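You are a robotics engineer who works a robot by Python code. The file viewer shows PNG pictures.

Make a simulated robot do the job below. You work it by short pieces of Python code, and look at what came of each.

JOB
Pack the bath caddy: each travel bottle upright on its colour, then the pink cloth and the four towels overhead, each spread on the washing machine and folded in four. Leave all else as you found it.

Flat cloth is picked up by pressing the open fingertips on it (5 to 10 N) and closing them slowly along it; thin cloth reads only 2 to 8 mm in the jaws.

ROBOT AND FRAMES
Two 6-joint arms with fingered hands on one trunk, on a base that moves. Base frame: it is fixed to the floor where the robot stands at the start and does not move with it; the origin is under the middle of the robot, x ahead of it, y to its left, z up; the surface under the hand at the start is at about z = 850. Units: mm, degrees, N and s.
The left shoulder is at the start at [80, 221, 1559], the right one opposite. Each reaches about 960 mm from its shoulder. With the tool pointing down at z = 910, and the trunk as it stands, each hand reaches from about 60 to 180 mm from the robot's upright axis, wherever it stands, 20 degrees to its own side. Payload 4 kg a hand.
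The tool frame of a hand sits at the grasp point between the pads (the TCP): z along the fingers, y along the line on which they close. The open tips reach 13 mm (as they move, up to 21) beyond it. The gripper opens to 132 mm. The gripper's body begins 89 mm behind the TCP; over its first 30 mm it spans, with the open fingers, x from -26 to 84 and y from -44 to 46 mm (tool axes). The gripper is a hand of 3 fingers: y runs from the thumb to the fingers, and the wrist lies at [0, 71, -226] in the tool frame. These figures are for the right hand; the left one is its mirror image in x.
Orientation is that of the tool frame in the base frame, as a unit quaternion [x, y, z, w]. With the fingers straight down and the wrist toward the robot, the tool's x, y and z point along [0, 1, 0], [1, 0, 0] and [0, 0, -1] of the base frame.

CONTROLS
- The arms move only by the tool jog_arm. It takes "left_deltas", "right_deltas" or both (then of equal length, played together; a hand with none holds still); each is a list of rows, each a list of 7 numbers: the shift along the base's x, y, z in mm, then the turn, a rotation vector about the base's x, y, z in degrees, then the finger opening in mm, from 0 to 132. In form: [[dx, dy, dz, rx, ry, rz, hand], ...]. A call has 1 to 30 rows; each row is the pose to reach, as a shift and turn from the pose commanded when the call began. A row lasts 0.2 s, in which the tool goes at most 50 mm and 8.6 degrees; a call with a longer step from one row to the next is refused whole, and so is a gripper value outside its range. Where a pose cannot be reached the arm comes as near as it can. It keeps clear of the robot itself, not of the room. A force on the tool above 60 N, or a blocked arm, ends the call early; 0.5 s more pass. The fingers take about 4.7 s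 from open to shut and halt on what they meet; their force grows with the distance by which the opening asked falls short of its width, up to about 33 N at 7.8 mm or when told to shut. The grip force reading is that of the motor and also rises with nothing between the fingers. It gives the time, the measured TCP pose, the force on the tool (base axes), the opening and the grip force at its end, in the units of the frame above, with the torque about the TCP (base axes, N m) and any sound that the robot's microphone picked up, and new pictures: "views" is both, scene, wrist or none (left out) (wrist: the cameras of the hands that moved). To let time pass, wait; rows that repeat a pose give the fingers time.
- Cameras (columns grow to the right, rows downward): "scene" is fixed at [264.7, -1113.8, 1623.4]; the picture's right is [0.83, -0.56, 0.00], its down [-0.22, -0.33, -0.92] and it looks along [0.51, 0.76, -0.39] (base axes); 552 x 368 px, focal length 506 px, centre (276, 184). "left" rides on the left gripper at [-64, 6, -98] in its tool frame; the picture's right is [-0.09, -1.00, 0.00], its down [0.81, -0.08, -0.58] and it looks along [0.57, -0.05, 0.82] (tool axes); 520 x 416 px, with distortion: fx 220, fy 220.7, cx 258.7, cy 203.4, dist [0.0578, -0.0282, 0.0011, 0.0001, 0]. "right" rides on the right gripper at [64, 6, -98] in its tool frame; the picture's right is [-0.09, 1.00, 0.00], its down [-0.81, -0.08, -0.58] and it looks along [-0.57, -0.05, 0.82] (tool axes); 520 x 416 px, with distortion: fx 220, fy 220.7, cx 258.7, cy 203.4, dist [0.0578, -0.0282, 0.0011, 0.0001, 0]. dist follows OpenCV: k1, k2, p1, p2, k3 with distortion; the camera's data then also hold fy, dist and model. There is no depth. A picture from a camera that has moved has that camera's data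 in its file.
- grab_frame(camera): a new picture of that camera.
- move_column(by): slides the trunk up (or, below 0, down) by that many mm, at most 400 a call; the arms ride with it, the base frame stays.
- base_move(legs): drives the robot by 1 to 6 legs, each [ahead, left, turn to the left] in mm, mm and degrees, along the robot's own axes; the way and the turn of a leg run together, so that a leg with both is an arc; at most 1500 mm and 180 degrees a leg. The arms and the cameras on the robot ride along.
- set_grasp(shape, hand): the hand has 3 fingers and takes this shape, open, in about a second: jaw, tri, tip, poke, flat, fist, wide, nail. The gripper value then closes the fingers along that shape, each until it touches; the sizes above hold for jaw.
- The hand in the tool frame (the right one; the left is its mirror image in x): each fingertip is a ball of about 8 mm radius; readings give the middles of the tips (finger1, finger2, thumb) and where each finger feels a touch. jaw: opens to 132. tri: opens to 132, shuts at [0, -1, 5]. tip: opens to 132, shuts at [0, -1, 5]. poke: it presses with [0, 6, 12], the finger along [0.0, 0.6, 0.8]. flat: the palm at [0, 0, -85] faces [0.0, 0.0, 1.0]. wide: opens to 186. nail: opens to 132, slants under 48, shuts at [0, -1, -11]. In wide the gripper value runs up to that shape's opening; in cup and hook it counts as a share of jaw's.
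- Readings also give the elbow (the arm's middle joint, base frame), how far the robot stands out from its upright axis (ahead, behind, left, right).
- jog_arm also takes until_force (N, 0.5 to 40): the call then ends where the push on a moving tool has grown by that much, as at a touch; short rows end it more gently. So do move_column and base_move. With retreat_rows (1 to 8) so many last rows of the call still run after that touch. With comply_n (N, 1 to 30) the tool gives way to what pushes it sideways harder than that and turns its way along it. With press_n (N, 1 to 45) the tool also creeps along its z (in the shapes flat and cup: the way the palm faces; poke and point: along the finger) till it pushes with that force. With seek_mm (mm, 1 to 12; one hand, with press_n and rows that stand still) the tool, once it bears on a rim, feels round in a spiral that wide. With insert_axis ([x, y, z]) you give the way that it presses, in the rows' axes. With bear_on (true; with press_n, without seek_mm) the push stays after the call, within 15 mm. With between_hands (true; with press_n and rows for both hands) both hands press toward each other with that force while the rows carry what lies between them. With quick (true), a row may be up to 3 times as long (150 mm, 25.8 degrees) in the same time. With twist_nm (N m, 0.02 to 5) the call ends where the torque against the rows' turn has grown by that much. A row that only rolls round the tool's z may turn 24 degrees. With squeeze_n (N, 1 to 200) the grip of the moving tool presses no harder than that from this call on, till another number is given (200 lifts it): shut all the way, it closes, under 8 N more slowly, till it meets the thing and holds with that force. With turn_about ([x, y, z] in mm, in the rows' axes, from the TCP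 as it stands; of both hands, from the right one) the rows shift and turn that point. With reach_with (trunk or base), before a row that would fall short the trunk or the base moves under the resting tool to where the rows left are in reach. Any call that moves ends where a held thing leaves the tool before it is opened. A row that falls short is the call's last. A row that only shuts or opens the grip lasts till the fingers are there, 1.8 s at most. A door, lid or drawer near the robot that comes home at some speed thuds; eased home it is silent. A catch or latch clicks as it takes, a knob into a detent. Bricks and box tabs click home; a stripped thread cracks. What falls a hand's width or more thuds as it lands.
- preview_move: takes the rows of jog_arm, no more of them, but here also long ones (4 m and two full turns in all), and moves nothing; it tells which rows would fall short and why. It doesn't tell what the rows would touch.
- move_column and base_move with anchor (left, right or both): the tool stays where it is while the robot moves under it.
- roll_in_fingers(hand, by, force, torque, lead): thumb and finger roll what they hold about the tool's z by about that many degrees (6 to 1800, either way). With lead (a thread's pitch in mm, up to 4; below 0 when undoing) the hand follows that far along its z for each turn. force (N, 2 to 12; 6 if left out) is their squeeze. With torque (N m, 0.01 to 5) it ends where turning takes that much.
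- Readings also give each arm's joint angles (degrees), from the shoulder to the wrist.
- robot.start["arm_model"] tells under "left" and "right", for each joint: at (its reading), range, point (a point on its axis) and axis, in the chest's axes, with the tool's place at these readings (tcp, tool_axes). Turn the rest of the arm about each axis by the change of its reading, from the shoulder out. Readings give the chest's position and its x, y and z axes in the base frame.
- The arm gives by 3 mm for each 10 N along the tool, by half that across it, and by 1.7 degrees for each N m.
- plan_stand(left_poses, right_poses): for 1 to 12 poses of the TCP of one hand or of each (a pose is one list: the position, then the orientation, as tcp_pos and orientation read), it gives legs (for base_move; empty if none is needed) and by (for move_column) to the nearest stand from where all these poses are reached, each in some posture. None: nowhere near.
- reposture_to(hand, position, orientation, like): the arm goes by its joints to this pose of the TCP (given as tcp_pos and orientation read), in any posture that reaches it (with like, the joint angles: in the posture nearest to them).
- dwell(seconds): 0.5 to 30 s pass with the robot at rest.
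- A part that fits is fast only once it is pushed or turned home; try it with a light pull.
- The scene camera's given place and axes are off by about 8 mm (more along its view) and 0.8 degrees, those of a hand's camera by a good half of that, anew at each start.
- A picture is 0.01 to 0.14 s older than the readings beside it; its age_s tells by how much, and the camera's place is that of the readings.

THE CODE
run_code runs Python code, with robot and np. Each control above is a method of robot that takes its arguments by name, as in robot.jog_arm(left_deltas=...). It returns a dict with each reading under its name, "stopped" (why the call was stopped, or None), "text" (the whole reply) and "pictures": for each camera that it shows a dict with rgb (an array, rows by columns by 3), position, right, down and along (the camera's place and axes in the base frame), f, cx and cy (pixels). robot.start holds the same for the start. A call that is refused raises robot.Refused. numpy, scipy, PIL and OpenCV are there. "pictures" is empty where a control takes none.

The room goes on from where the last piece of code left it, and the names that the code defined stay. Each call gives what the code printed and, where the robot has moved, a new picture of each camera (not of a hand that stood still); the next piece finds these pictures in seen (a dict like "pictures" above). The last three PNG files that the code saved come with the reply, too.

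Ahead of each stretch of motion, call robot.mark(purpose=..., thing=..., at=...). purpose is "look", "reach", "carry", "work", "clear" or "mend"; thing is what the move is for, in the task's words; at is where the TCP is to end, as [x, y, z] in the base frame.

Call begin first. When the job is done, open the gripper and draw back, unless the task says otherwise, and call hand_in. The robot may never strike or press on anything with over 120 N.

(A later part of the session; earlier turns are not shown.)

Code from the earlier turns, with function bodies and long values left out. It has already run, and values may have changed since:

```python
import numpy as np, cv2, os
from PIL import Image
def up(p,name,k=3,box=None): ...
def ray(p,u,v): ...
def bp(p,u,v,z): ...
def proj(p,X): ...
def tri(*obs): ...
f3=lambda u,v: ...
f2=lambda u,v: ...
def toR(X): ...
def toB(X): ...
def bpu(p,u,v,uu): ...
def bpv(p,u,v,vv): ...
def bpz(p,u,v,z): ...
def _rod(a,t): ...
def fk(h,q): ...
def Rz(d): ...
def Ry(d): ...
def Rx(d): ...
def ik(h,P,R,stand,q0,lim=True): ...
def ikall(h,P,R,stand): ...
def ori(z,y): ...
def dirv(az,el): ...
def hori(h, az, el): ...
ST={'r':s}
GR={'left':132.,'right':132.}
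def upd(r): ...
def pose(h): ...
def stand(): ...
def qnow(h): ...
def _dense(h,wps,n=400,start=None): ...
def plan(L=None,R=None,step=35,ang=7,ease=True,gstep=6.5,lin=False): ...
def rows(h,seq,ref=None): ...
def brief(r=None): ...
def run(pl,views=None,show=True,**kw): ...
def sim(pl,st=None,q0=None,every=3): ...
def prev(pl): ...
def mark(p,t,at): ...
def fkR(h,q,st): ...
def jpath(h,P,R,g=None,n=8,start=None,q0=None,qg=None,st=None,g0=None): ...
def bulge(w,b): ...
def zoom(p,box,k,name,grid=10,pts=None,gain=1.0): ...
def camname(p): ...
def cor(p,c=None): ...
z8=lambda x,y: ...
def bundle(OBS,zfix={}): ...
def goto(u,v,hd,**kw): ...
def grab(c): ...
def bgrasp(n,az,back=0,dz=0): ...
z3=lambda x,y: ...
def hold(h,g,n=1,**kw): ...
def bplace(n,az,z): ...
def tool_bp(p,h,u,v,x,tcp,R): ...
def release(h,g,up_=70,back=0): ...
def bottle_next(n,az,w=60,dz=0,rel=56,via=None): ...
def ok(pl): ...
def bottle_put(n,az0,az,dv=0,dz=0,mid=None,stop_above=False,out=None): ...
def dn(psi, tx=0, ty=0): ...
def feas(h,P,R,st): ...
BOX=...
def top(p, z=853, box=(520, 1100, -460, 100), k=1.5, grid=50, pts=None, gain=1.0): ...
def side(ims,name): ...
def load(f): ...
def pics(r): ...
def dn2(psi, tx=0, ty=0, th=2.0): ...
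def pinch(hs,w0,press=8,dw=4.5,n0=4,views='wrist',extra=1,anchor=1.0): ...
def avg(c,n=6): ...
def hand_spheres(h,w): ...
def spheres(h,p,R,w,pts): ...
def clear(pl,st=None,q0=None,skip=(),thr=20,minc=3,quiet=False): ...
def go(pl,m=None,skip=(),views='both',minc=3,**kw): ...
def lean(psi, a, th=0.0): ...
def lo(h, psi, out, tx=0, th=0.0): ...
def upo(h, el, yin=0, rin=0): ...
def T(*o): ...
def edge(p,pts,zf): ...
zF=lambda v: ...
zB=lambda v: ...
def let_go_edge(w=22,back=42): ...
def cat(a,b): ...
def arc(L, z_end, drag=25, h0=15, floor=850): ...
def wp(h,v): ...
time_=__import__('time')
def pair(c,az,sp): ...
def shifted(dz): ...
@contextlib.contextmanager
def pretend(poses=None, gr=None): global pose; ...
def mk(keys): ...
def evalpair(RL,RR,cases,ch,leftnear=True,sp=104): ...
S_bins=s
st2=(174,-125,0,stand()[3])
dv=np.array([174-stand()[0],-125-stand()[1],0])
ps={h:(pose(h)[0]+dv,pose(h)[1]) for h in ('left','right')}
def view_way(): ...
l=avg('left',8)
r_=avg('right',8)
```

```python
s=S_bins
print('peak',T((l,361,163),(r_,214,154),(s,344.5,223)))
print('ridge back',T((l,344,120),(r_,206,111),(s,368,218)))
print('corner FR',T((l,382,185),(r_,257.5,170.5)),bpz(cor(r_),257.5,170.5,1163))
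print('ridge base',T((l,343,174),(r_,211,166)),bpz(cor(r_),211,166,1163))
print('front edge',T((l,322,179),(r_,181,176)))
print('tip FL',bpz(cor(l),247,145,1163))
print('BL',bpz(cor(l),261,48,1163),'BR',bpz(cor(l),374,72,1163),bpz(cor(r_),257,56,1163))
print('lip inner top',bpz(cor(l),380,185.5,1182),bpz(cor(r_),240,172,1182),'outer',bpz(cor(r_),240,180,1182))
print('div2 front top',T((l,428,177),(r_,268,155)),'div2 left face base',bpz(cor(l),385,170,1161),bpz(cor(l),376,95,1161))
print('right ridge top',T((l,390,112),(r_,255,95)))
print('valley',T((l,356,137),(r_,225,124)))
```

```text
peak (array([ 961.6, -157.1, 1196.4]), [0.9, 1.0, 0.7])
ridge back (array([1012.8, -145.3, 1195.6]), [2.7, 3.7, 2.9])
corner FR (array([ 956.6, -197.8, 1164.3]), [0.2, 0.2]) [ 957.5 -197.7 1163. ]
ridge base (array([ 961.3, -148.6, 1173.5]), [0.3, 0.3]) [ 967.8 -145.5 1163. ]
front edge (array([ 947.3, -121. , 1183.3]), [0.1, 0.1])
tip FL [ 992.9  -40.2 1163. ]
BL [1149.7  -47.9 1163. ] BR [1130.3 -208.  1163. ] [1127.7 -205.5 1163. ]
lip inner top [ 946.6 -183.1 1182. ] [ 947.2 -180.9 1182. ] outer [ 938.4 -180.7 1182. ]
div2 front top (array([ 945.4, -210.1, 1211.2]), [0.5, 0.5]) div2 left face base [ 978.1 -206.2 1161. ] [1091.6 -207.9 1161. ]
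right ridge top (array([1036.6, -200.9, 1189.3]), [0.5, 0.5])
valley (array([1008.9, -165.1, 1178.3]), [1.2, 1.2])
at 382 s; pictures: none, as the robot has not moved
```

```python
BOX['lip']=([938,-392,1143],[947,-28,1182]);BOX['div2']=([945,-214,1160],[1143,-206,1211]);BOX['div1']=([945,-38,1160],[1143,-29,1211]);BOX['div3']=([944,-394,1160],[1143,-383,1211]);BOX['shelf']=([938,-395,1143],[1143,222,1161])
def dist_boxes(h,p,R,w,names):
    S=hand_spheres(h,w);C=S[:,:3]@R.T+p;out={}
    for n in names:
        lo_,hi_=map(np.array,BOX[n]);d=np.linalg.norm(np.maximum(np.maximum(lo_-C,C-hi_),0),axis=1)-S[:,3];out[n]=(round(float(d.min()),1),int(d.argmin()))
    return out
def tips(h,p,R,w):
    S=hand_spheres(h,w);return S[[0,5,10],:3]@R.T+p
for ln in (30,38,45):
  for yaw in (0,-8,-15):
    R=Rz(yaw)@dn2(-90,ln,0,th=0);w=40
    t=tips('right',np.zeros(3),R,w);low=t[np.argmin(t[:2,2])];p=np.array([977,-178,1171.5])-low
    q,e,_=ik('right',p,R,stand(),qnow('right'))
    print(ln,yaw,p.round(),dist_boxes('right',p,R,w,['lip','div2']),q.round(),round(e),tips('right',p,R,w).round().tolist())
```

```text
30 0 [ 985. -150. 1182.] {'lip': (11.0, 1), 'div2': (0.2, 3)} [-12.  48.  70.  33. -82.  98.] 0 [[977.0, -178.0, 1172.0], [998.0, -178.0, 1184.0], [987.0, -122.0, 1178.0]]
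30 -8 [ 989. -151. 1182.] {'lip': (9.4, 1), 'div2': (3.2, 3)} [-14.  48.  70.  28. -78. 105.] 0 [[977.0, -178.0, 1172.0], [998.0, -181.0, 1184.0], [995.0, -123.0, 1178.0]]
30 -15 [ 992. -153. 1182.] {'lip': (8.2, 1), 'div2': (2.9, 6)} [-15.  48.  70.  22. -75. 112.] 0 [[977.0, -178.0, 1172.0], [997.0, -183.0, 1184.0], [1001.0, -126.0, 1178.0]]
38 0 [ 983. -150. 1183.] {'lip': (8.1, 1), 'div2': (-2.3, 3)} [-13.  43.  77.  32. -78.  94.] 0 [[977.0, -178.0, 1172.0], [996.0, -178.0, 1186.0], [986.0, -122.0, 1180.0]]
38 -8 [ 987. -151. 1183.] {'lip': (6.5, 1), 'div2': (2.8, 3)} [-15.  43.  77.  25. -73. 102.] 0 [[977.0, -178.0, 1172.0], [996.0, -181.0, 1186.0], [994.0, -123.0, 1180.0]]
38 -15 [ 990. -153. 1183.] {'lip': (5.4, 1), 'div2': (4.0, 6)} [-16.  43.  76.  19. -70. 109.] 0 [[977.0, -178.0, 1172.0], [995.0, -183.0, 1186.0], [1000.0, -126.0, 1180.0]]
45 0 [ 982. -150. 1184.] {'lip': (5.8, 1), 'div2': (-0.9, 3)} [-14.  39.  82.  32. -73.  91.] 0 [[977.0, -178.0, 1172.0], [994.0, -178.0, 1188.0], [985.0, -122.0, 1181.0]]
45 -8 [ 986. -151. 1184.] {'lip': (4.2, 1), 'div2': (4.9, 7)} [-16.  39.  82.  24. -68.  99.] 0 [[977.0, -178.0, 1172.0], [994.0, -180.0, 1188.0], [993.0, -123.0, 1181.0]]
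45 -15 [ 989. -152. 1184.] {'lip': (3.1, 1), 'div2': (5.0, 6)} [-18.  39.  81.  16. -65. 106.] 0 [[977.0, -178.0, 1172.0], [993.0, -182.0, 1188.0], [999.0, -125.0, 1181.0]]
at 382 s; pictures: none, as the robot has not moved
```

```python
RO=Rz(-8)@dn2(-90,38,0,th=0)
pl=plan(R=[([950,-160,1250],Rz(-5)@dn2(-90,45,0,th=0),42),([985,-149,1212],RO,40)],step=30)
P=go(pl,('reach','orange towel',[987,-149,1183]))
if P:
    rr=avg('right',4);tp=tips('right',np.array([987,-149,1183.]),RO,40)
    zoom(rr,(120,40,400,290),4,'a.png',grid=20,gain=1.5,pts=proj(cor(rr),toB(tp)))
```

```text
right 6 rows ikerr 0.0 qmin [-15.  30.  79.  25. -84.  95.] qmax [-12.  45. 111.  30. -77. 104.] maxdq 8.0
arm-arm 11 row 2
{('right', 'div2'): (10, 'row', 5, 'sph', 1)} GOOD
t 383.9 stopped None stand [ 181.6 -133.6   -0.1 1467.1]
  left [ 889.6  -48.5 1270.1] z [0.82, -0.0, -0.58] y [-0.0, 1.0, -0.0] w 44.6 gf 0.1 F [-0.3 -0.3 -2.9] q [ -9.  28. 115.  33. -85.  93.]
  right [ 984.9 -148.6 1211.7] z [0.62, -0.08, -0.78] y [-0.14, -0.99, -0.0] w 40.3 gf 0.0 F [0.3 1.6 0.1] q [-15.  44.  80.  25. -77. 104.]
   | right joints allow a turn about the tool's z of: [60.0, -80.0]
at 384 s; pictures: scene, right, a.png
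```

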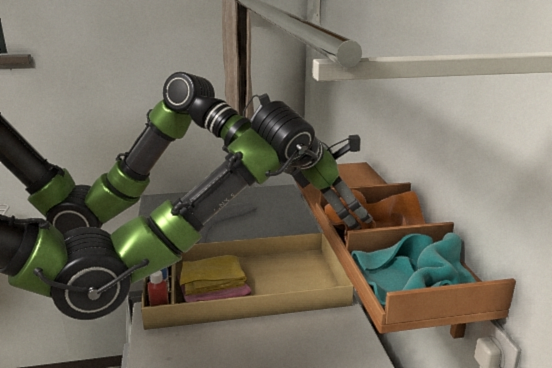

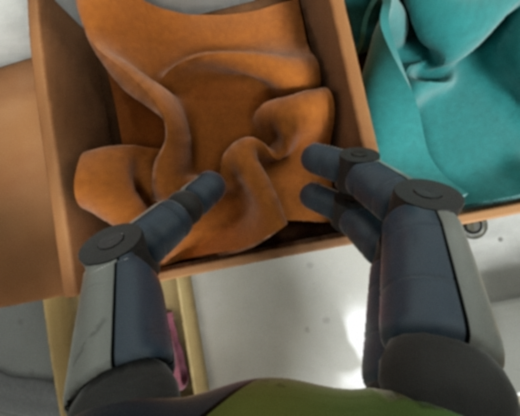

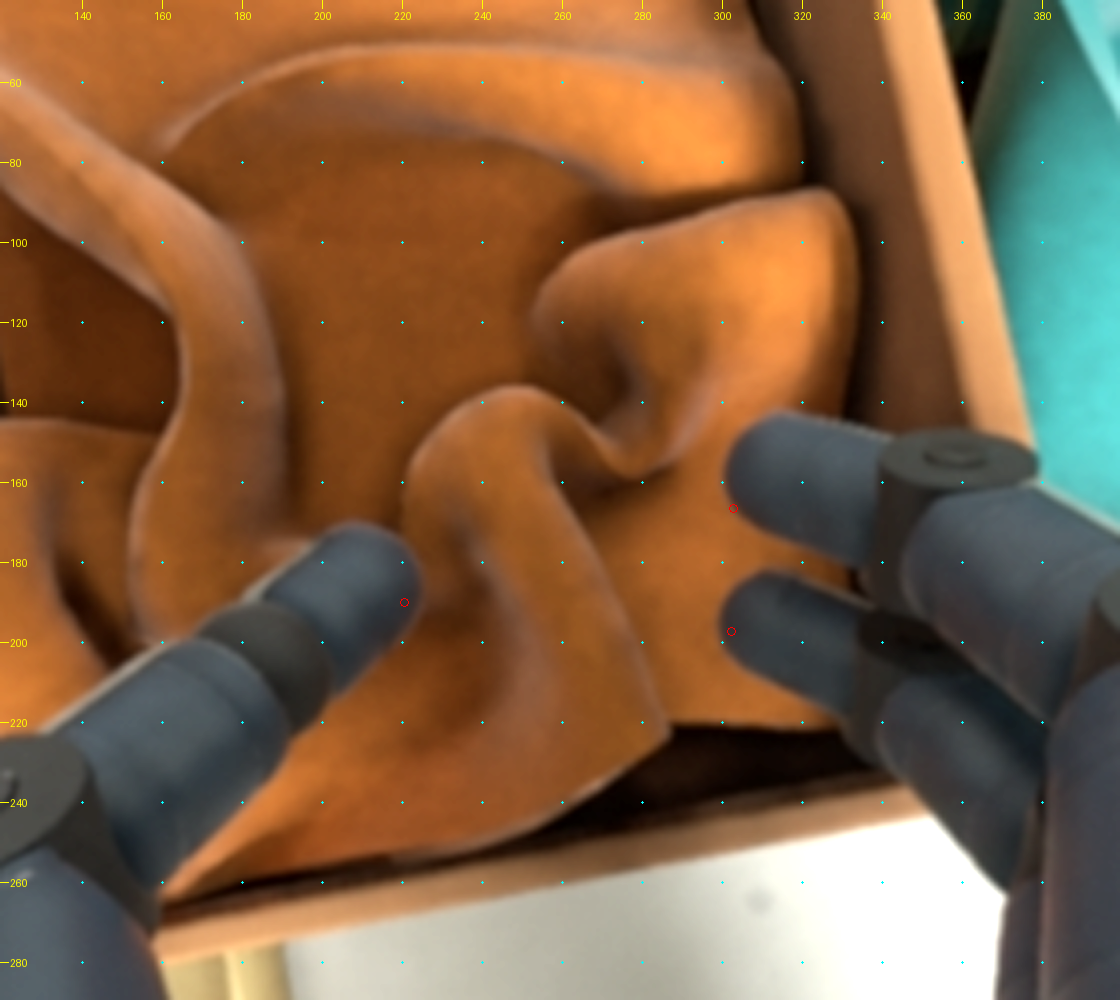

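```python
pl=plan(R=[([987,-149,1179],RO,40)],step=8,ease=False)
r=run(pl,until_force=3.5)
p,_=pose('right')
if p[2]<1190:
    gs=[36,31,27,22,18,13,9,4,0,0];y=toB(RO[:,1])
    r=upd(robot.jog_arm(right_deltas=[[*map(float,-y*0.5*(40-max(g,6))/2),0,0,0,float(g)] for g in gs],squeeze_n=200,views='wrist'));GR['right']=0;brief(r);print(r['right_fingertips'])
```

```text
t 386.2 stopped stopped in row 5 (right hand): the force on the tool changed by as much as was asked; the commanded pose now lies on the row's line, as far along as the tool got stand [ 181.6 -133.6   -0.1 1467.1]
  left [ 889.9  -48.2 1269.9] z [0.82, -0.0, -0.58] y [-0.0, 1.0, -0.0] w 44.6 gf 0.0 F [-0.4  0.2 -3. ] q [ -9.  28. 114.  33. -85.  93.]
  right [ 987.4 -149.5 1182.2] z [0.61, -0.09, -0.79] y [-0.14, -0.99, 0.01] w 40.1 gf 0.0 F [0.4 1.7 1.2] q [-15.  43.  78.  25. -74. 102.]
   | right_touch: [-, [-8.7, 60.1, -42.3], -]
   | right joints allow a turn about the tool's z of: [50.0, -120.0]
   | stopped in row 5 (right hand): the force on the tool changed by as much as was asked; the commanded pose now lies on the row's line, as far along as the tool got
t 388.9 stopped None stand [ 181.6 -133.6   -0.1 1467.1]
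  left [ 889.8  -48.5 1270. ] z [0.82, -0.0, -0.58] y [-0.0, 1.0, -0.0] w 44.6 gf 0.0 F [-0.1  0.3 -3.2] q [ -9.  28. 114.  33. -85.  93.]
  right [ 987.9 -141.1 1182. ] z [0.61, -0.09, -0.79] y [-0.14, -0.99, 0.0] w 10.6 gf 32.4 F [0.3 1.2 0. ] q [-16.  44.  77.  24. -73. 102.]
   | right joints allow a turn about the tool's z of: [40.0, -120.0]
[[11.1, 8.8, 3.1], [-11.6, 8.6, 2.6], [-0.3, -5.9, 0.6]]
at 389 s; pictures: scene, right
```

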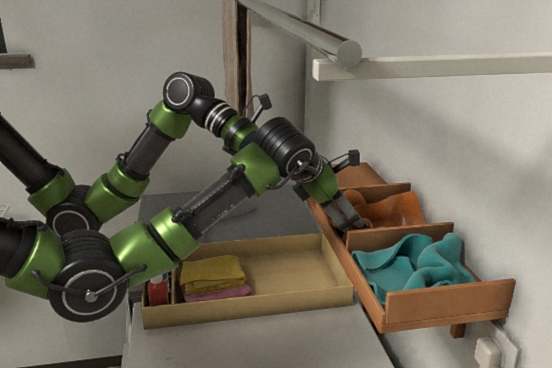

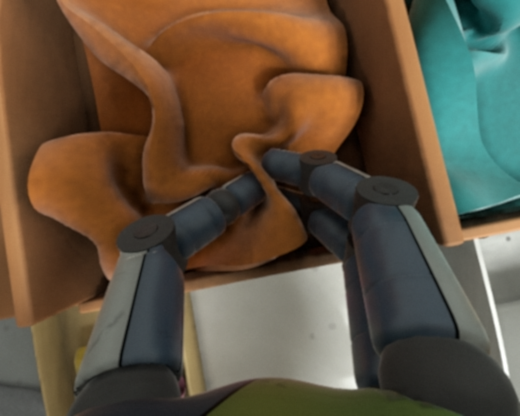

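```python
Rw=[([984,-141,1215],RO,0),([950,-155,1275],RO,0),([890,-175,1315],Rz(-4)@dn2(-90,42,0,th=0),0)]
Lw=[([878,-30,1265],Rz(-6)@dn2(90,58,0,th=0),46),([850,0,1250],Rz(-18)@dn2(90,65,0,th=0),48),([815,-5,1225],Rz(-30)@dn2(90,72,0,th=0),50)]
pl=plan(L=Lw,R=Rw,step=26)
P=go(pl,('carry','orange towel',[890,-175,1315]))
if P:
    l=avg('left',3);r_=avg('right',3);s=avg('scene',4)
    side([Image.fromarray(l['rgb']).resize((780,624)),Image.fromarray(r_['rgb']).resize((780,624))],'b.png');zoom(s,(270,130,430,290),6,'a.png',grid=10,gain=1.2)
```

```text
left 8 rows ikerr 0.0 qmin [ -6.  12. 115.  37. -93.  51.] qmax [ 11.  26. 118.  74. -85.  89.] maxdq 7.0
right 8 rows ikerr 0.0 qmin [-16.  41.  77.  24. -97. 103.] qmax [-14.  46. 107.  27. -74. 109.] maxdq 6.0
arm-arm 20 row 0
{('right', 'shelf'): (16, 'row', 0, 'sph', 0), ('right', 'lip'): (16, 'row', 0, 'sph', 1)} GOOD
t 391.1 stopped None stand [ 181.6 -133.6   -0.1 1467.1]
  left [ 814.9   -4.4 1225.6] z [0.82, -0.48, -0.3] y [0.5, 0.87, -0.0] w 48.8 gf 0.2 F [ 0.1 -0.2 -2.6] q [ 10.  13. 116.  74. -92.  51.]
  right [ 890.8 -175.1 1314.4] z [0.66, -0.04, -0.75] y [-0.07, -1.0, -0.0] w 10.1 gf 33.3 F [ 0.7  1.4 -0.6] q [-14.  42. 107.  28. -98. 109.]
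   | left joints allow a turn about the tool's z of: [230.0, -100.0]
   | right joints allow a turn about the tool's z of: [60.0, -30.0]
at 392 s; pictures: scene, right, left, b.png, a.png
```

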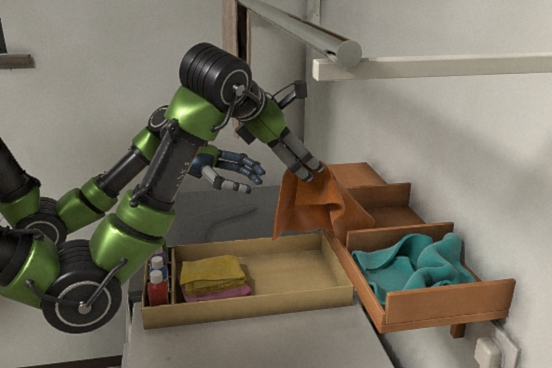

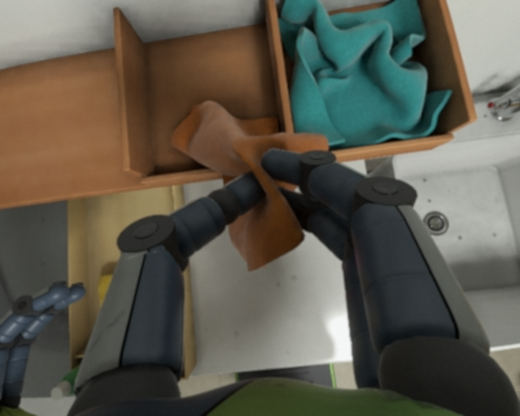

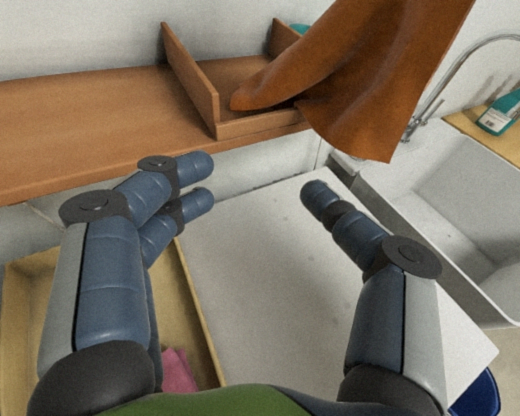

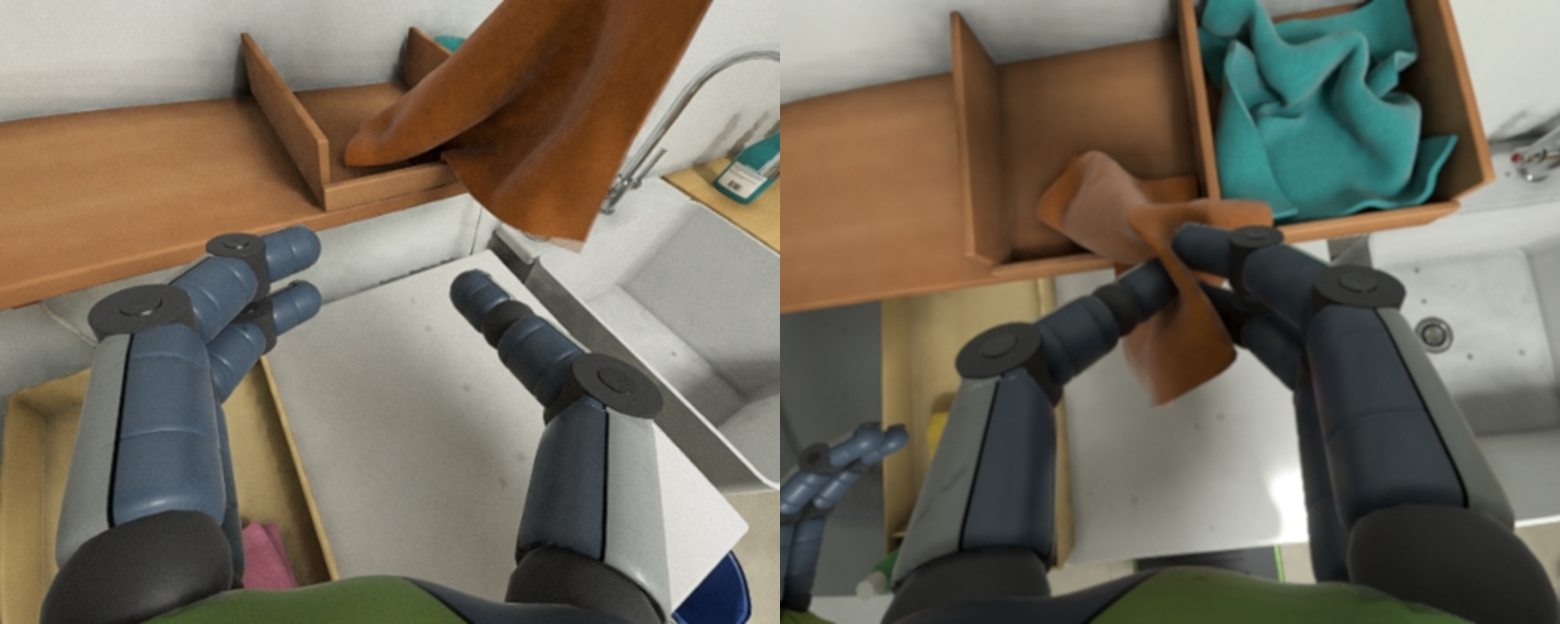

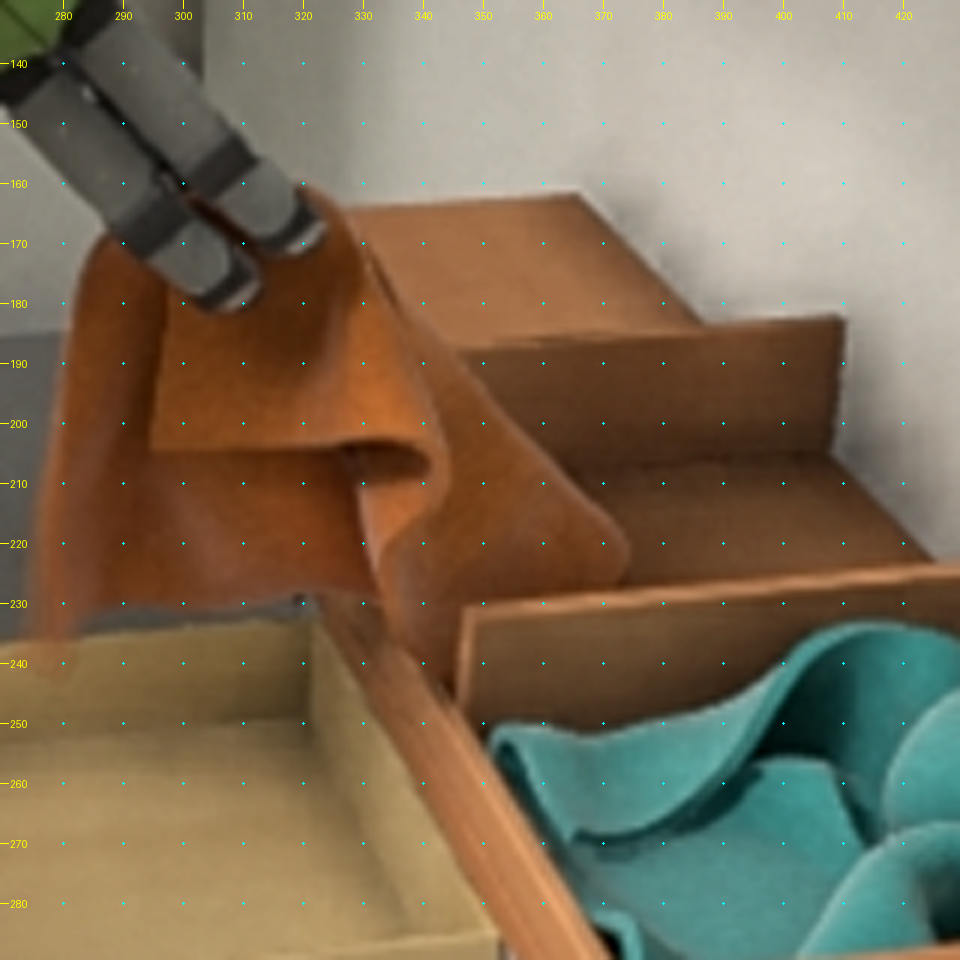

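```python
time_.sleep(2)
l=avg('left',4);r_=avg('right',4);s=avg('scene',6)
zoom(l,(270,0,490,190),5,'a.png',grid=10,gain=1.5);zoom(r_,(160,90,340,290),5,'b.png',grid=10,gain=1.5);zoom(s,(260,150,380,260),8,'c.png',grid=10,gain=1.3)
```

```text
at 393 s; pictures: a.png, b.png, c.png
```

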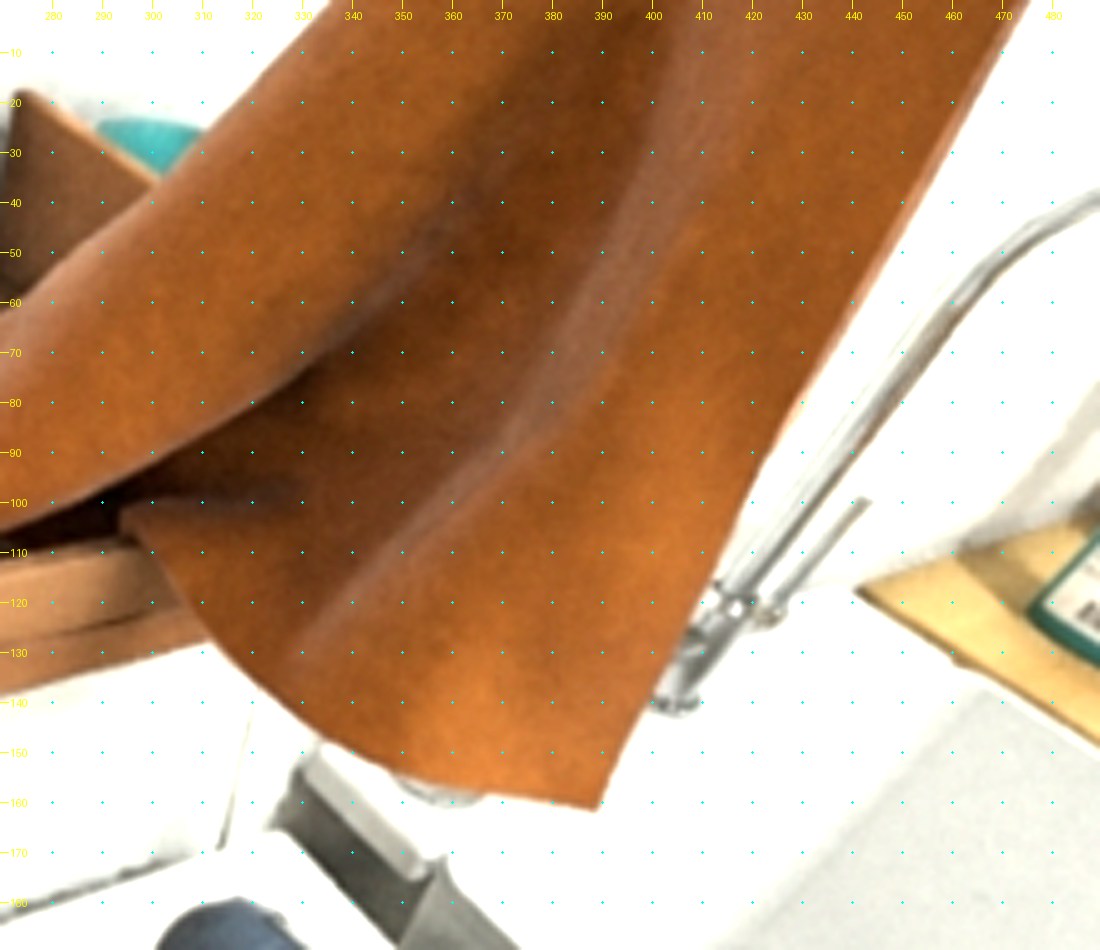

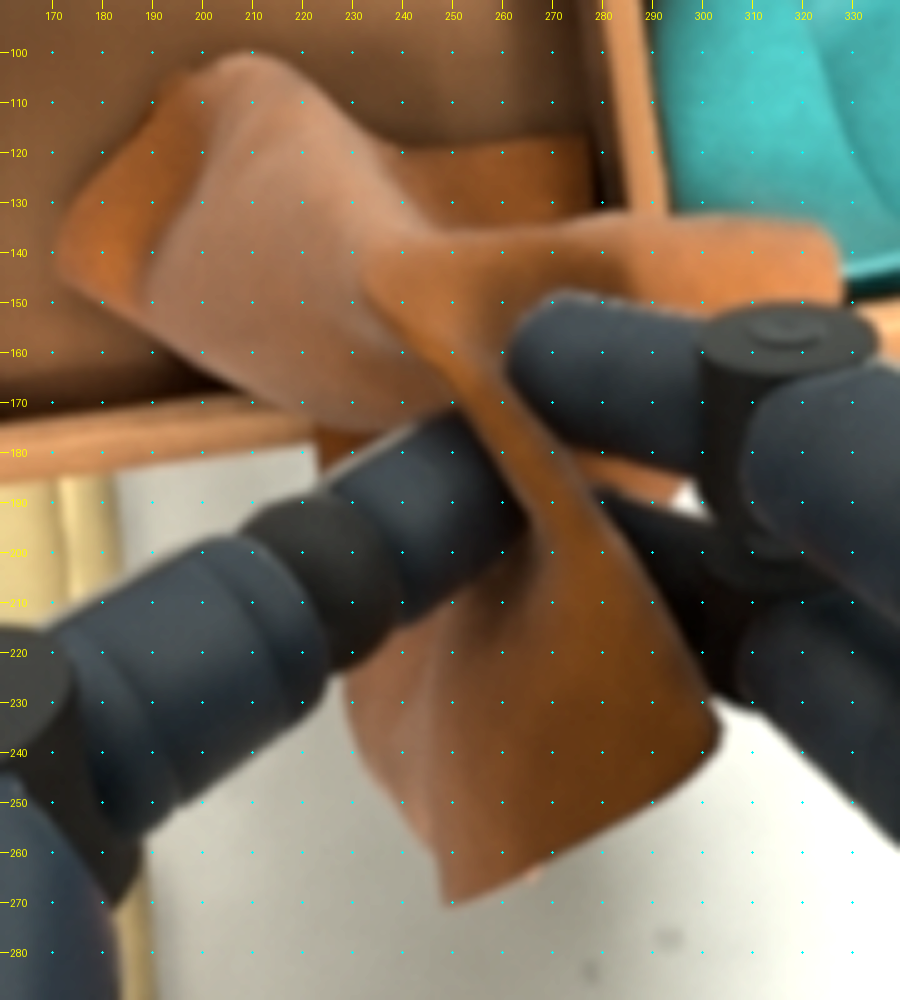

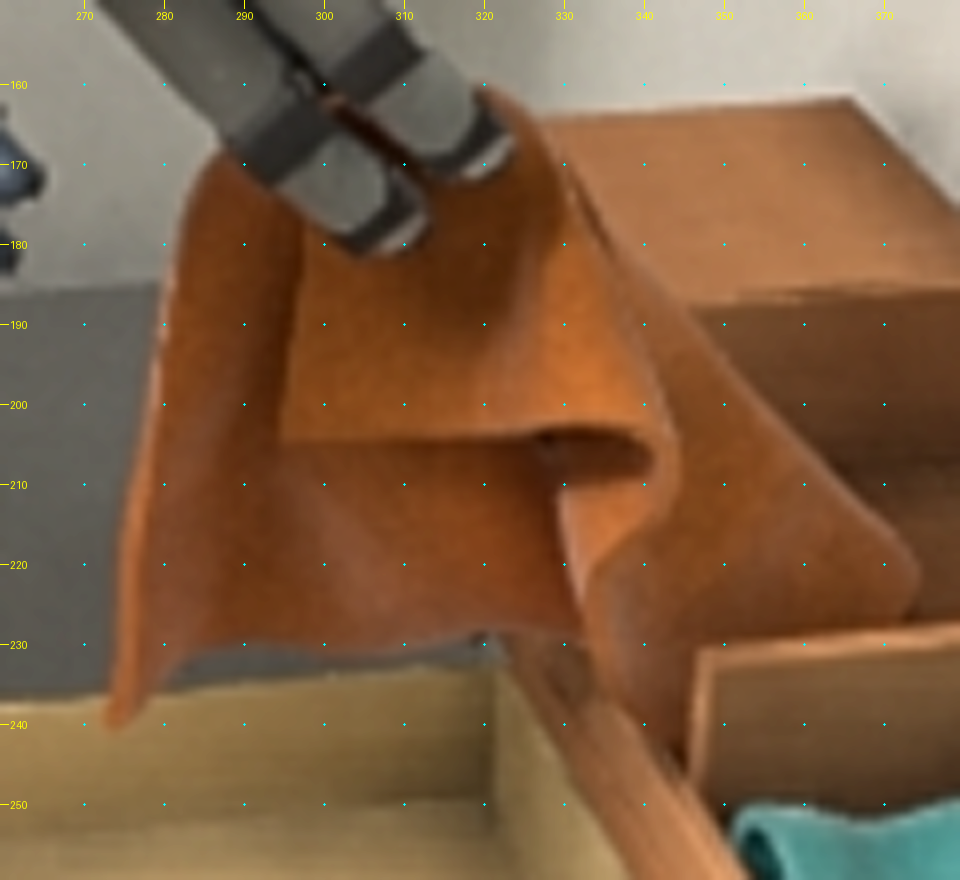

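```python
FL,e=T((l,388.5,161.5),(r_,249,271),(s,274,240.5));print('FL',FL,e)
print('FR',T((r_,266,265.5),(s,294.5,204.5)))
print('lip pt',T((l,296,103),(s,332,229)))
print('ridge front',T((r_,302,238),(s,287,168)))
def epi(pa,pxa,pb,us):
    return [(u,proj(cor(pb),toB(bpu(cor(pa),*pxa,u))[None])[0].round(1).tolist(),bpu(cor(pa),*pxa,u).round().tolist()) for u in us]
for px in ((360,157),(335,148),(318,132)): print(px,epi(l,px,s,(845,855,865,880,900,920)))
for px in ((402,137),(420,95)): print(px,epi(l,px,s,(835,840,845,850,855)))
```

```text
FL [ 827.5 -154.8 1182. ] [6.2, 8.7, 8.8]
FR (array([ 851.7, -173.7, 1254.2]), [12.6, 12.6])
lip pt (array([ 947.4, -137.2, 1179.3]), [4.3, 4.3])
ridge front (array([ 854.2, -190.8, 1323.3]), [7.1, 7.1])
(360, 157) [(845, [279.4, 233.3], [845.0, -144.0, 1181.0]), (855, [287.1, 245.3], [855.0, -163.0, 1166.0]), (865, [295.0, 257.6], [865.0, -182.0, 1151.0]), (880, [307.0, 276.5], [880.0, -211.0, 1129.0]), (900, [323.8, 302.8], [900.0, -249.0, 1100.0]), (920, [341.3, 330.3], [920.0, -288.0, 1070.0])]
(335, 148) [(845, [274.6, 209.4], [845.0, -99.0, 1206.0]), (855, [281.5, 218.3], [855.0, -113.0, 1194.0]), (865, [288.4, 227.3], [865.0, -127.0, 1182.0]), (880, [299.0, 241.1], [880.0, -149.0, 1164.0]), (900, [313.5, 260.0], [900.0, -178.0, 1140.0]), (920, [328.4, 279.4], [920.0, -207.0, 1116.0])]
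(318, 132) [(845, [271.8, 192.1], [845.0, -71.0, 1229.0]), (855, [278.3, 199.0], [855.0, -83.0, 1219.0]), (865, [284.8, 205.9], [865.0, -94.0, 1210.0]), (880, [294.6, 216.4], [880.0, -112.0, 1195.0]), (900, [308.0, 230.6], [900.0, -135.0, 1176.0]), (920, [321.7, 245.2], [920.0, -158.0, 1156.0])]
(402, 137) [(835, [277.3, 230.6], [835.0, -174.0, 1203.0]), (840, [281.6, 237.5], [840.0, -186.0, 1196.0]), (845, [286.0, 244.4], [845.0, -199.0, 1189.0]), (850, [290.4, 251.5], [850.0, -211.0, 1183.0]), (855, [295.0, 258.7], [855.0, -223.0, 1176.0])]
(420, 95) [(835, [275.1, 202.9], [835.0, -154.0, 1246.0]), (840, [279.2, 207.8], [840.0, -165.0, 1242.0]), (845, [283.5, 212.8], [845.0, -176.0, 1238.0]), (850, [287.8, 217.9], [850.0, -187.0, 1233.0]), (855, [292.2, 223.1], [855.0, -199.0, 1229.0])]
at 393 s; pictures: none, as the robot has not moved
```

```python
FL,e=T((l,388.5,161.5),(s,274,240.5));print('FL',FL,e,proj(cor(r_),toB(FL)[None]))
print(T((l,388.5,161.5),(s,274,240.5),(r_,266,265.5)))
for v in (-190,-200,-210,-220): 
    X=bpv(cor(s),294.5,204.5,v);print(X,proj(cor(r_),toB(X)[None]))
# check the scene calibration on the right fingertips
tp=tips('right',*pose('right'),10);print(proj(cor(s),toB(tp)))
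tp=tips('left',*pose('left'),49);print(proj(cor(s),toB(tp)),proj(cor(r_),toB(tp)))
```

```text
FL [ 829.7 -167.7 1180.6] [1.0, 1.0] [[267.5 263.6]]
(array([ 829. , -166.4, 1180.9]), [0.7, 1.8, 1.3])
[ 860.5 -190.  1258.3] [[288.  235.4]]
[ 858.1 -200.  1263.3] [[302.3 237.1]]
[ 855.7 -210.  1268.3] [[317.7 238.9]]
[ 853.2 -220.  1273.3] [[334.4 241. ]]
[[309.  178. ]
 [320.2 168.4]
 [311.1 166.8]]
[[260.3 171.2]
 [257.1 181.1]
 [246.2 188.3]] [[ 55.6 292.5]
 [ 74.7 293. ]
 [125.9 323.2]]
at 393 s; pictures: none, as the robot has not moved
```

```python
RLg=Rz(16)@dn2(90,82,0,th=0)
Lw=[([780,-70,1212],Rz(-12)@dn2(90,78,0,th=0),52),([772,-140,1205],Rz(8)@dn2(90,82,0,th=0),54),([795,-163,1204],RLg,54)]
pl=plan(L=Lw,step=28)
P=go(pl,('reach','orange towel',[842,-149,1201]))
if P:
    l=avg('left',3);tp=tips('left',np.array([842,-149,1201.]),RLg,54)
    zoom(l,(120,0,400,260),4,'a.png',grid=20,gain=1.5,pts=proj(cor(l),toB(np.vstack([tp,FL]))))
```

```text
left 8 rows ikerr 0.0 qmin [-39.  -5. 115. -24. -88.  51.] qmax [  8.   9. 129.  71. -38. 116.] maxdq 22.0
arm-arm 17 row 7
{} GOOD
t 396.4 stopped None stand [ 181.6 -133.6   -0.1 1467.1]
  left [ 794.8 -163.3 1203.9] z [0.95, 0.28, -0.14] y [-0.28, 0.96, 0.0] w 53.8 gf 0.1 F [-0.2 -1.4 -4. ] q [-40.   6. 115. -25. -39. 117.]
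  right [ 890.1 -175.9 1314.6] z [0.66, -0.04, -0.75] y [-0.07, -1.0, -0.0] w 10.1 gf 33.0 F [ 0.2  1.5 -0.3] q [-14.  42. 107.  28. -98. 109.]
   | left joints allow a turn about the tool's z of: [40.0, -20.0]
at 396 s; pictures: scene, left, a.png
```

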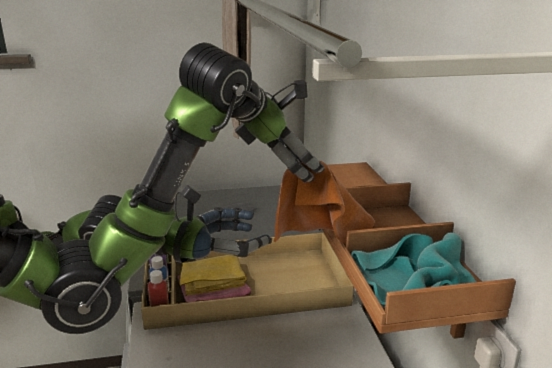

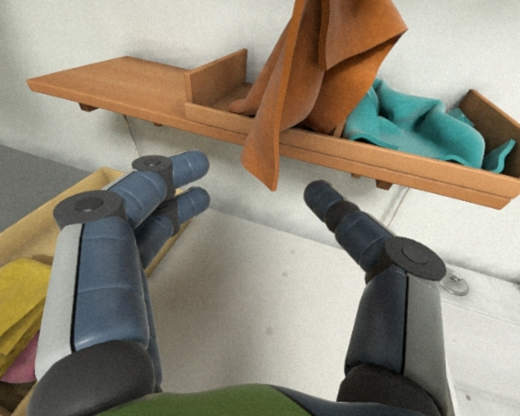

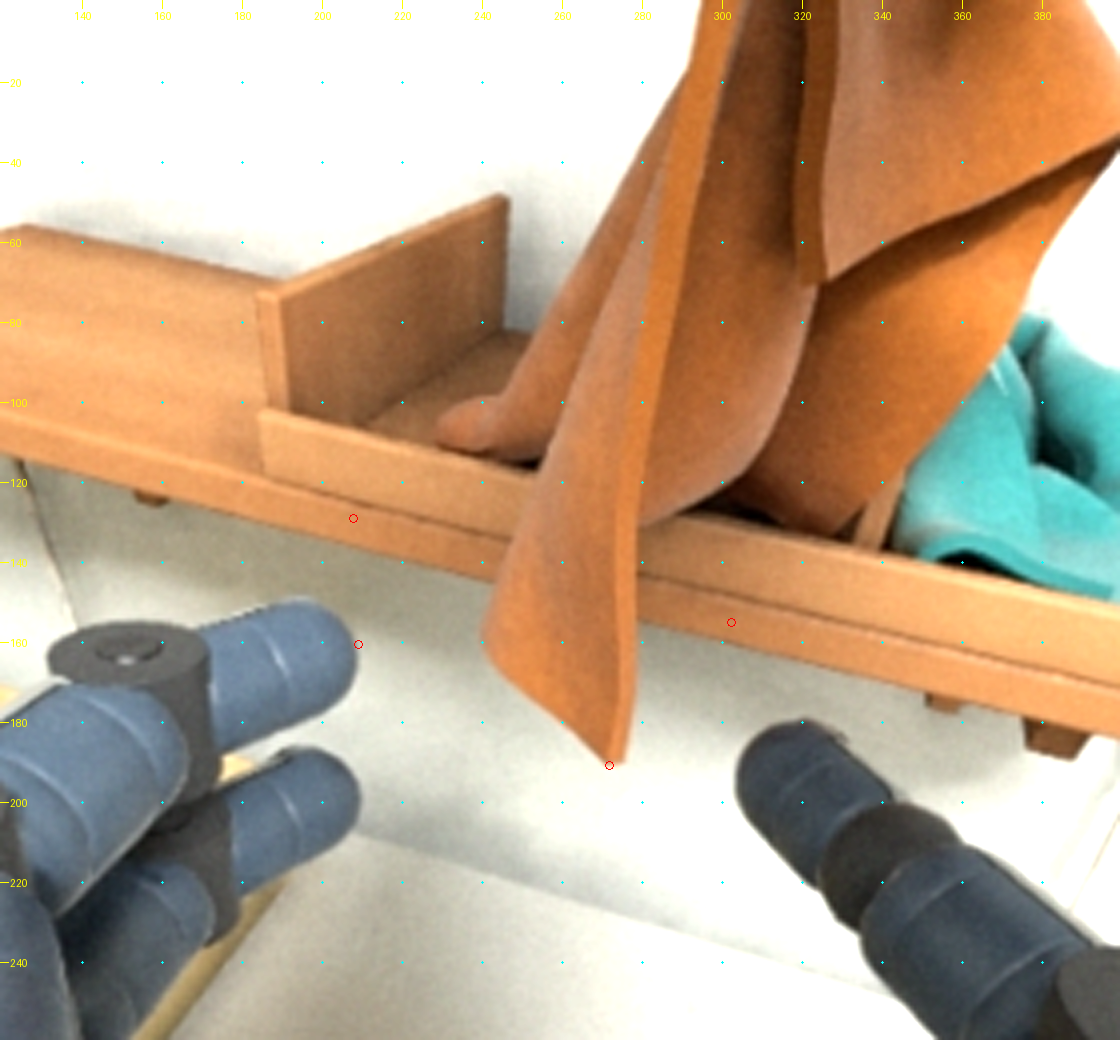

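```python
pl=plan(L=[([846,-150,1203],RLg,40),([847,-150,1203],RLg,20),([847,-150,1203],RLg,0)],step=18)
pl['left']+= [pl['left'][-1]]*2
P=go(pl,squeeze_n=200)
print(ST['r']['left_fingertips'])
```

```text
left 13 rows ikerr 0.0 qmin [-38.   6. 109. -23. -39. 109.] qmax [-33.  10. 114. -16. -36. 115.] maxdq 3.0
arm-arm 18 row 0
{} GOOD
t 400.3 stopped None stand [ 181.6 -133.6   -0.1 1467.1]
  left [ 847.  -149.8 1202.7] z [0.95, 0.27, -0.14] y [-0.27, 0.96, -0.0] w 12.2 gf 32.4 F [-1.1 -1.  -3.2] q [-34.  10. 109. -15. -36. 109.]
  right [ 890.2 -175.9 1314.3] z [0.66, -0.04, -0.75] y [-0.07, -1.0, -0.0] w 10.1 gf 33.3 F [ 0.3  1.5 -0.7] q [-14.  42. 107.  28. -98. 109.]
   | left joints allow a turn about the tool's z of: [60.0, -20.0]
[[-12.3, 7.3, 1.8], [12.5, 7.3, 2.1], [-0.3, -6.6, -0.6]]
at 400 s; pictures: scene, left
```

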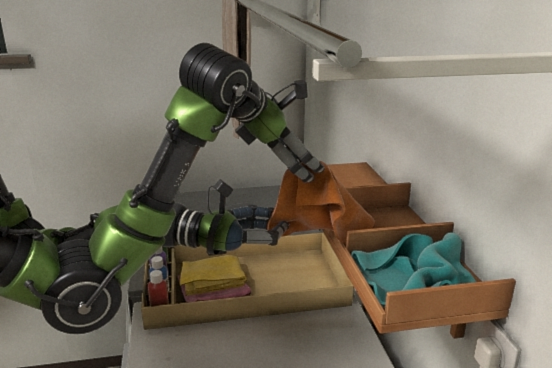

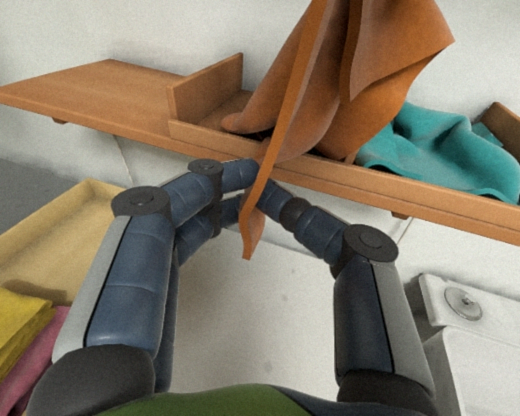

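```python
Lw=[([850,-105,1228],Rz(4)@dn2(90,80,0,th=0)@Rz(25),0),([838,-62,1240],upo('left',-14,18)@Rz(-25),0),([790,-62,1200],upo('left',-18,26)@Rz(-8),0),([775,-70,1140],upo('left',-24,26),0)]
Rw=[([878,-190,1305],Rz(-2)@dn2(-90,44,0,th=0),0),([852,-183,1258],dn2(-90,46,0,th=0),0),([800,-188,1203],dn2(-90,46,0,th=0),0),([785,-196,1140],dn2(-90,44,0,th=0),0)]
for w in Lw: print(w[1][:,1].round(2),w[1][:,2].round(2))
pl=plan(L=Lw,R=Rw,step=28)
print(clear(pl),ok(pl));print([round(np.linalg.norm(a[0]-b[0])) for a,b in zip(pl['left'],pl['right'])])
```

```text
[0.  0.9 0.4] [ 1.   0.1 -0.2]
[0.3 0.4 0.8] [ 0.9 -0.3 -0.2]
[0.4 0.1 0.9] [ 0.8 -0.4 -0.3]
[0.4 0.  0.9] [ 0.8 -0.4 -0.4]
left 17 rows ikerr 0.0 qmin [ -31.    5.  111.   -8. -106.   -5.] qmax [ -6.  16. 127.  26. -39. 100.] maxdq 13.0
right 17 rows ikerr 0.0 qmin [-14.   9. 107.  28. -98.  97.] qmax [-12.  41. 124.  30. -82. 108.] maxdq 4.0
arm-arm 41 row 4
{} GOOD
True True
[120, 117, 117, 117, 118, 120, 122, 123, 124, 125, 124, 123, 124, 126, 127, 127, 126]
at 400 s; pictures: scene
```

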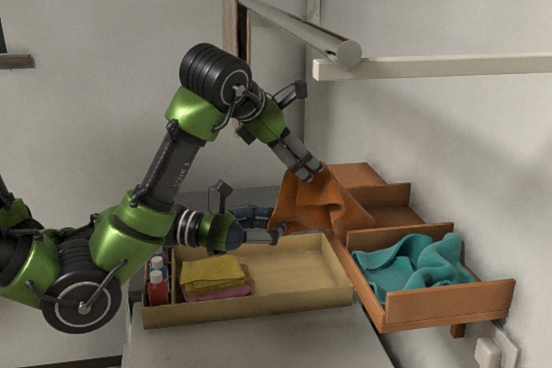

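```python
Lw=[([852,-110,1228],Rz(4)@dn2(90,80,0,th=0)@Rz(25),0),([840,-76,1225],upo('left',-14,18)@Rz(-25),0),([815,-85,1130],upo('left',-22,24)@Rz(-5),0),([795,-98,1030],upo('left',-32,24),0),([765,-100,975],upo('left',-36,24),0)]
Rw=[([878,-195,1303],Rz(-2)@dn2(-90,44,0,th=0),0),([853,-197,1243],dn2(-90,46,0,th=0),0),([820,-210,1133],dn2(-90,46,0,th=0),0),([800,-224,1032],dn2(-90,44,0,th=0),0),([770,-226,977],dn2(-90,42,0,th=0),0)]
pl=plan(L=Lw,R=Rw,step=30)
print([round(np.linalg.norm(a[0]-b[0])) for a,b in zip(pl['left'],pl['right'])])
P=go(pl,('carry','orange towel',[600,-120,872]))
if P:
    l=avg('left',2);r_=avg('right',2);s=avg('scene',3)
    side([Image.fromarray(l['rgb']).resize((780,624)),Image.fromarray(r_['rgb']).resize((780,624))],'b.png');zoom(s,(200,220,400,368),5,'a.png',grid=10,gain=1.2)
```

```text
[119, 116, 114, 115, 117, 119, 121, 123, 124, 124, 124, 123, 123, 124, 125, 125, 126, 126, 126, 126, 126, 126]
left 22 rows ikerr 0.0 qmin [ -32.    2.  104.   -9. -100.   -2.] qmax [ -9.  15. 121.  25. -39. 101.] maxdq 12.0
right 22 rows ikerr 0.0 qmin [-14.  -3. 107.  28. -98.  79.] qmax [ -9.  41. 118.  38. -64. 108.] maxdq 4.0
arm-arm 39 row 4
{} GOOD
t 405.4 stopped None stand [ 181.6 -133.6   -0.1 1467.1]
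  left [ 764.8 -101.   974.6] z [0.74, -0.41, -0.54] y [0.59, -0.0, 0.81] w 10.6 gf 32.8 F [-0.1 -4.7 -2.4] q [-14.   2. 104.  15. -90.  -1.]
  right [ 769.6 -225.1  977.3] z [0.67, 0.0, -0.74] y [0.0, -1.0, -0.0] w 9.9 gf 33.1 F [1.3 6.6 0. ] q [ -9.  -2. 108.  38. -64.  79.]
   | left joints allow a turn about the tool's z of: [160.0, -170.0]
   | right joints allow a turn about the tool's z of: [50.0, -280.0]
at 406 s; pictures: scene, right, left, b.png, a.png
```

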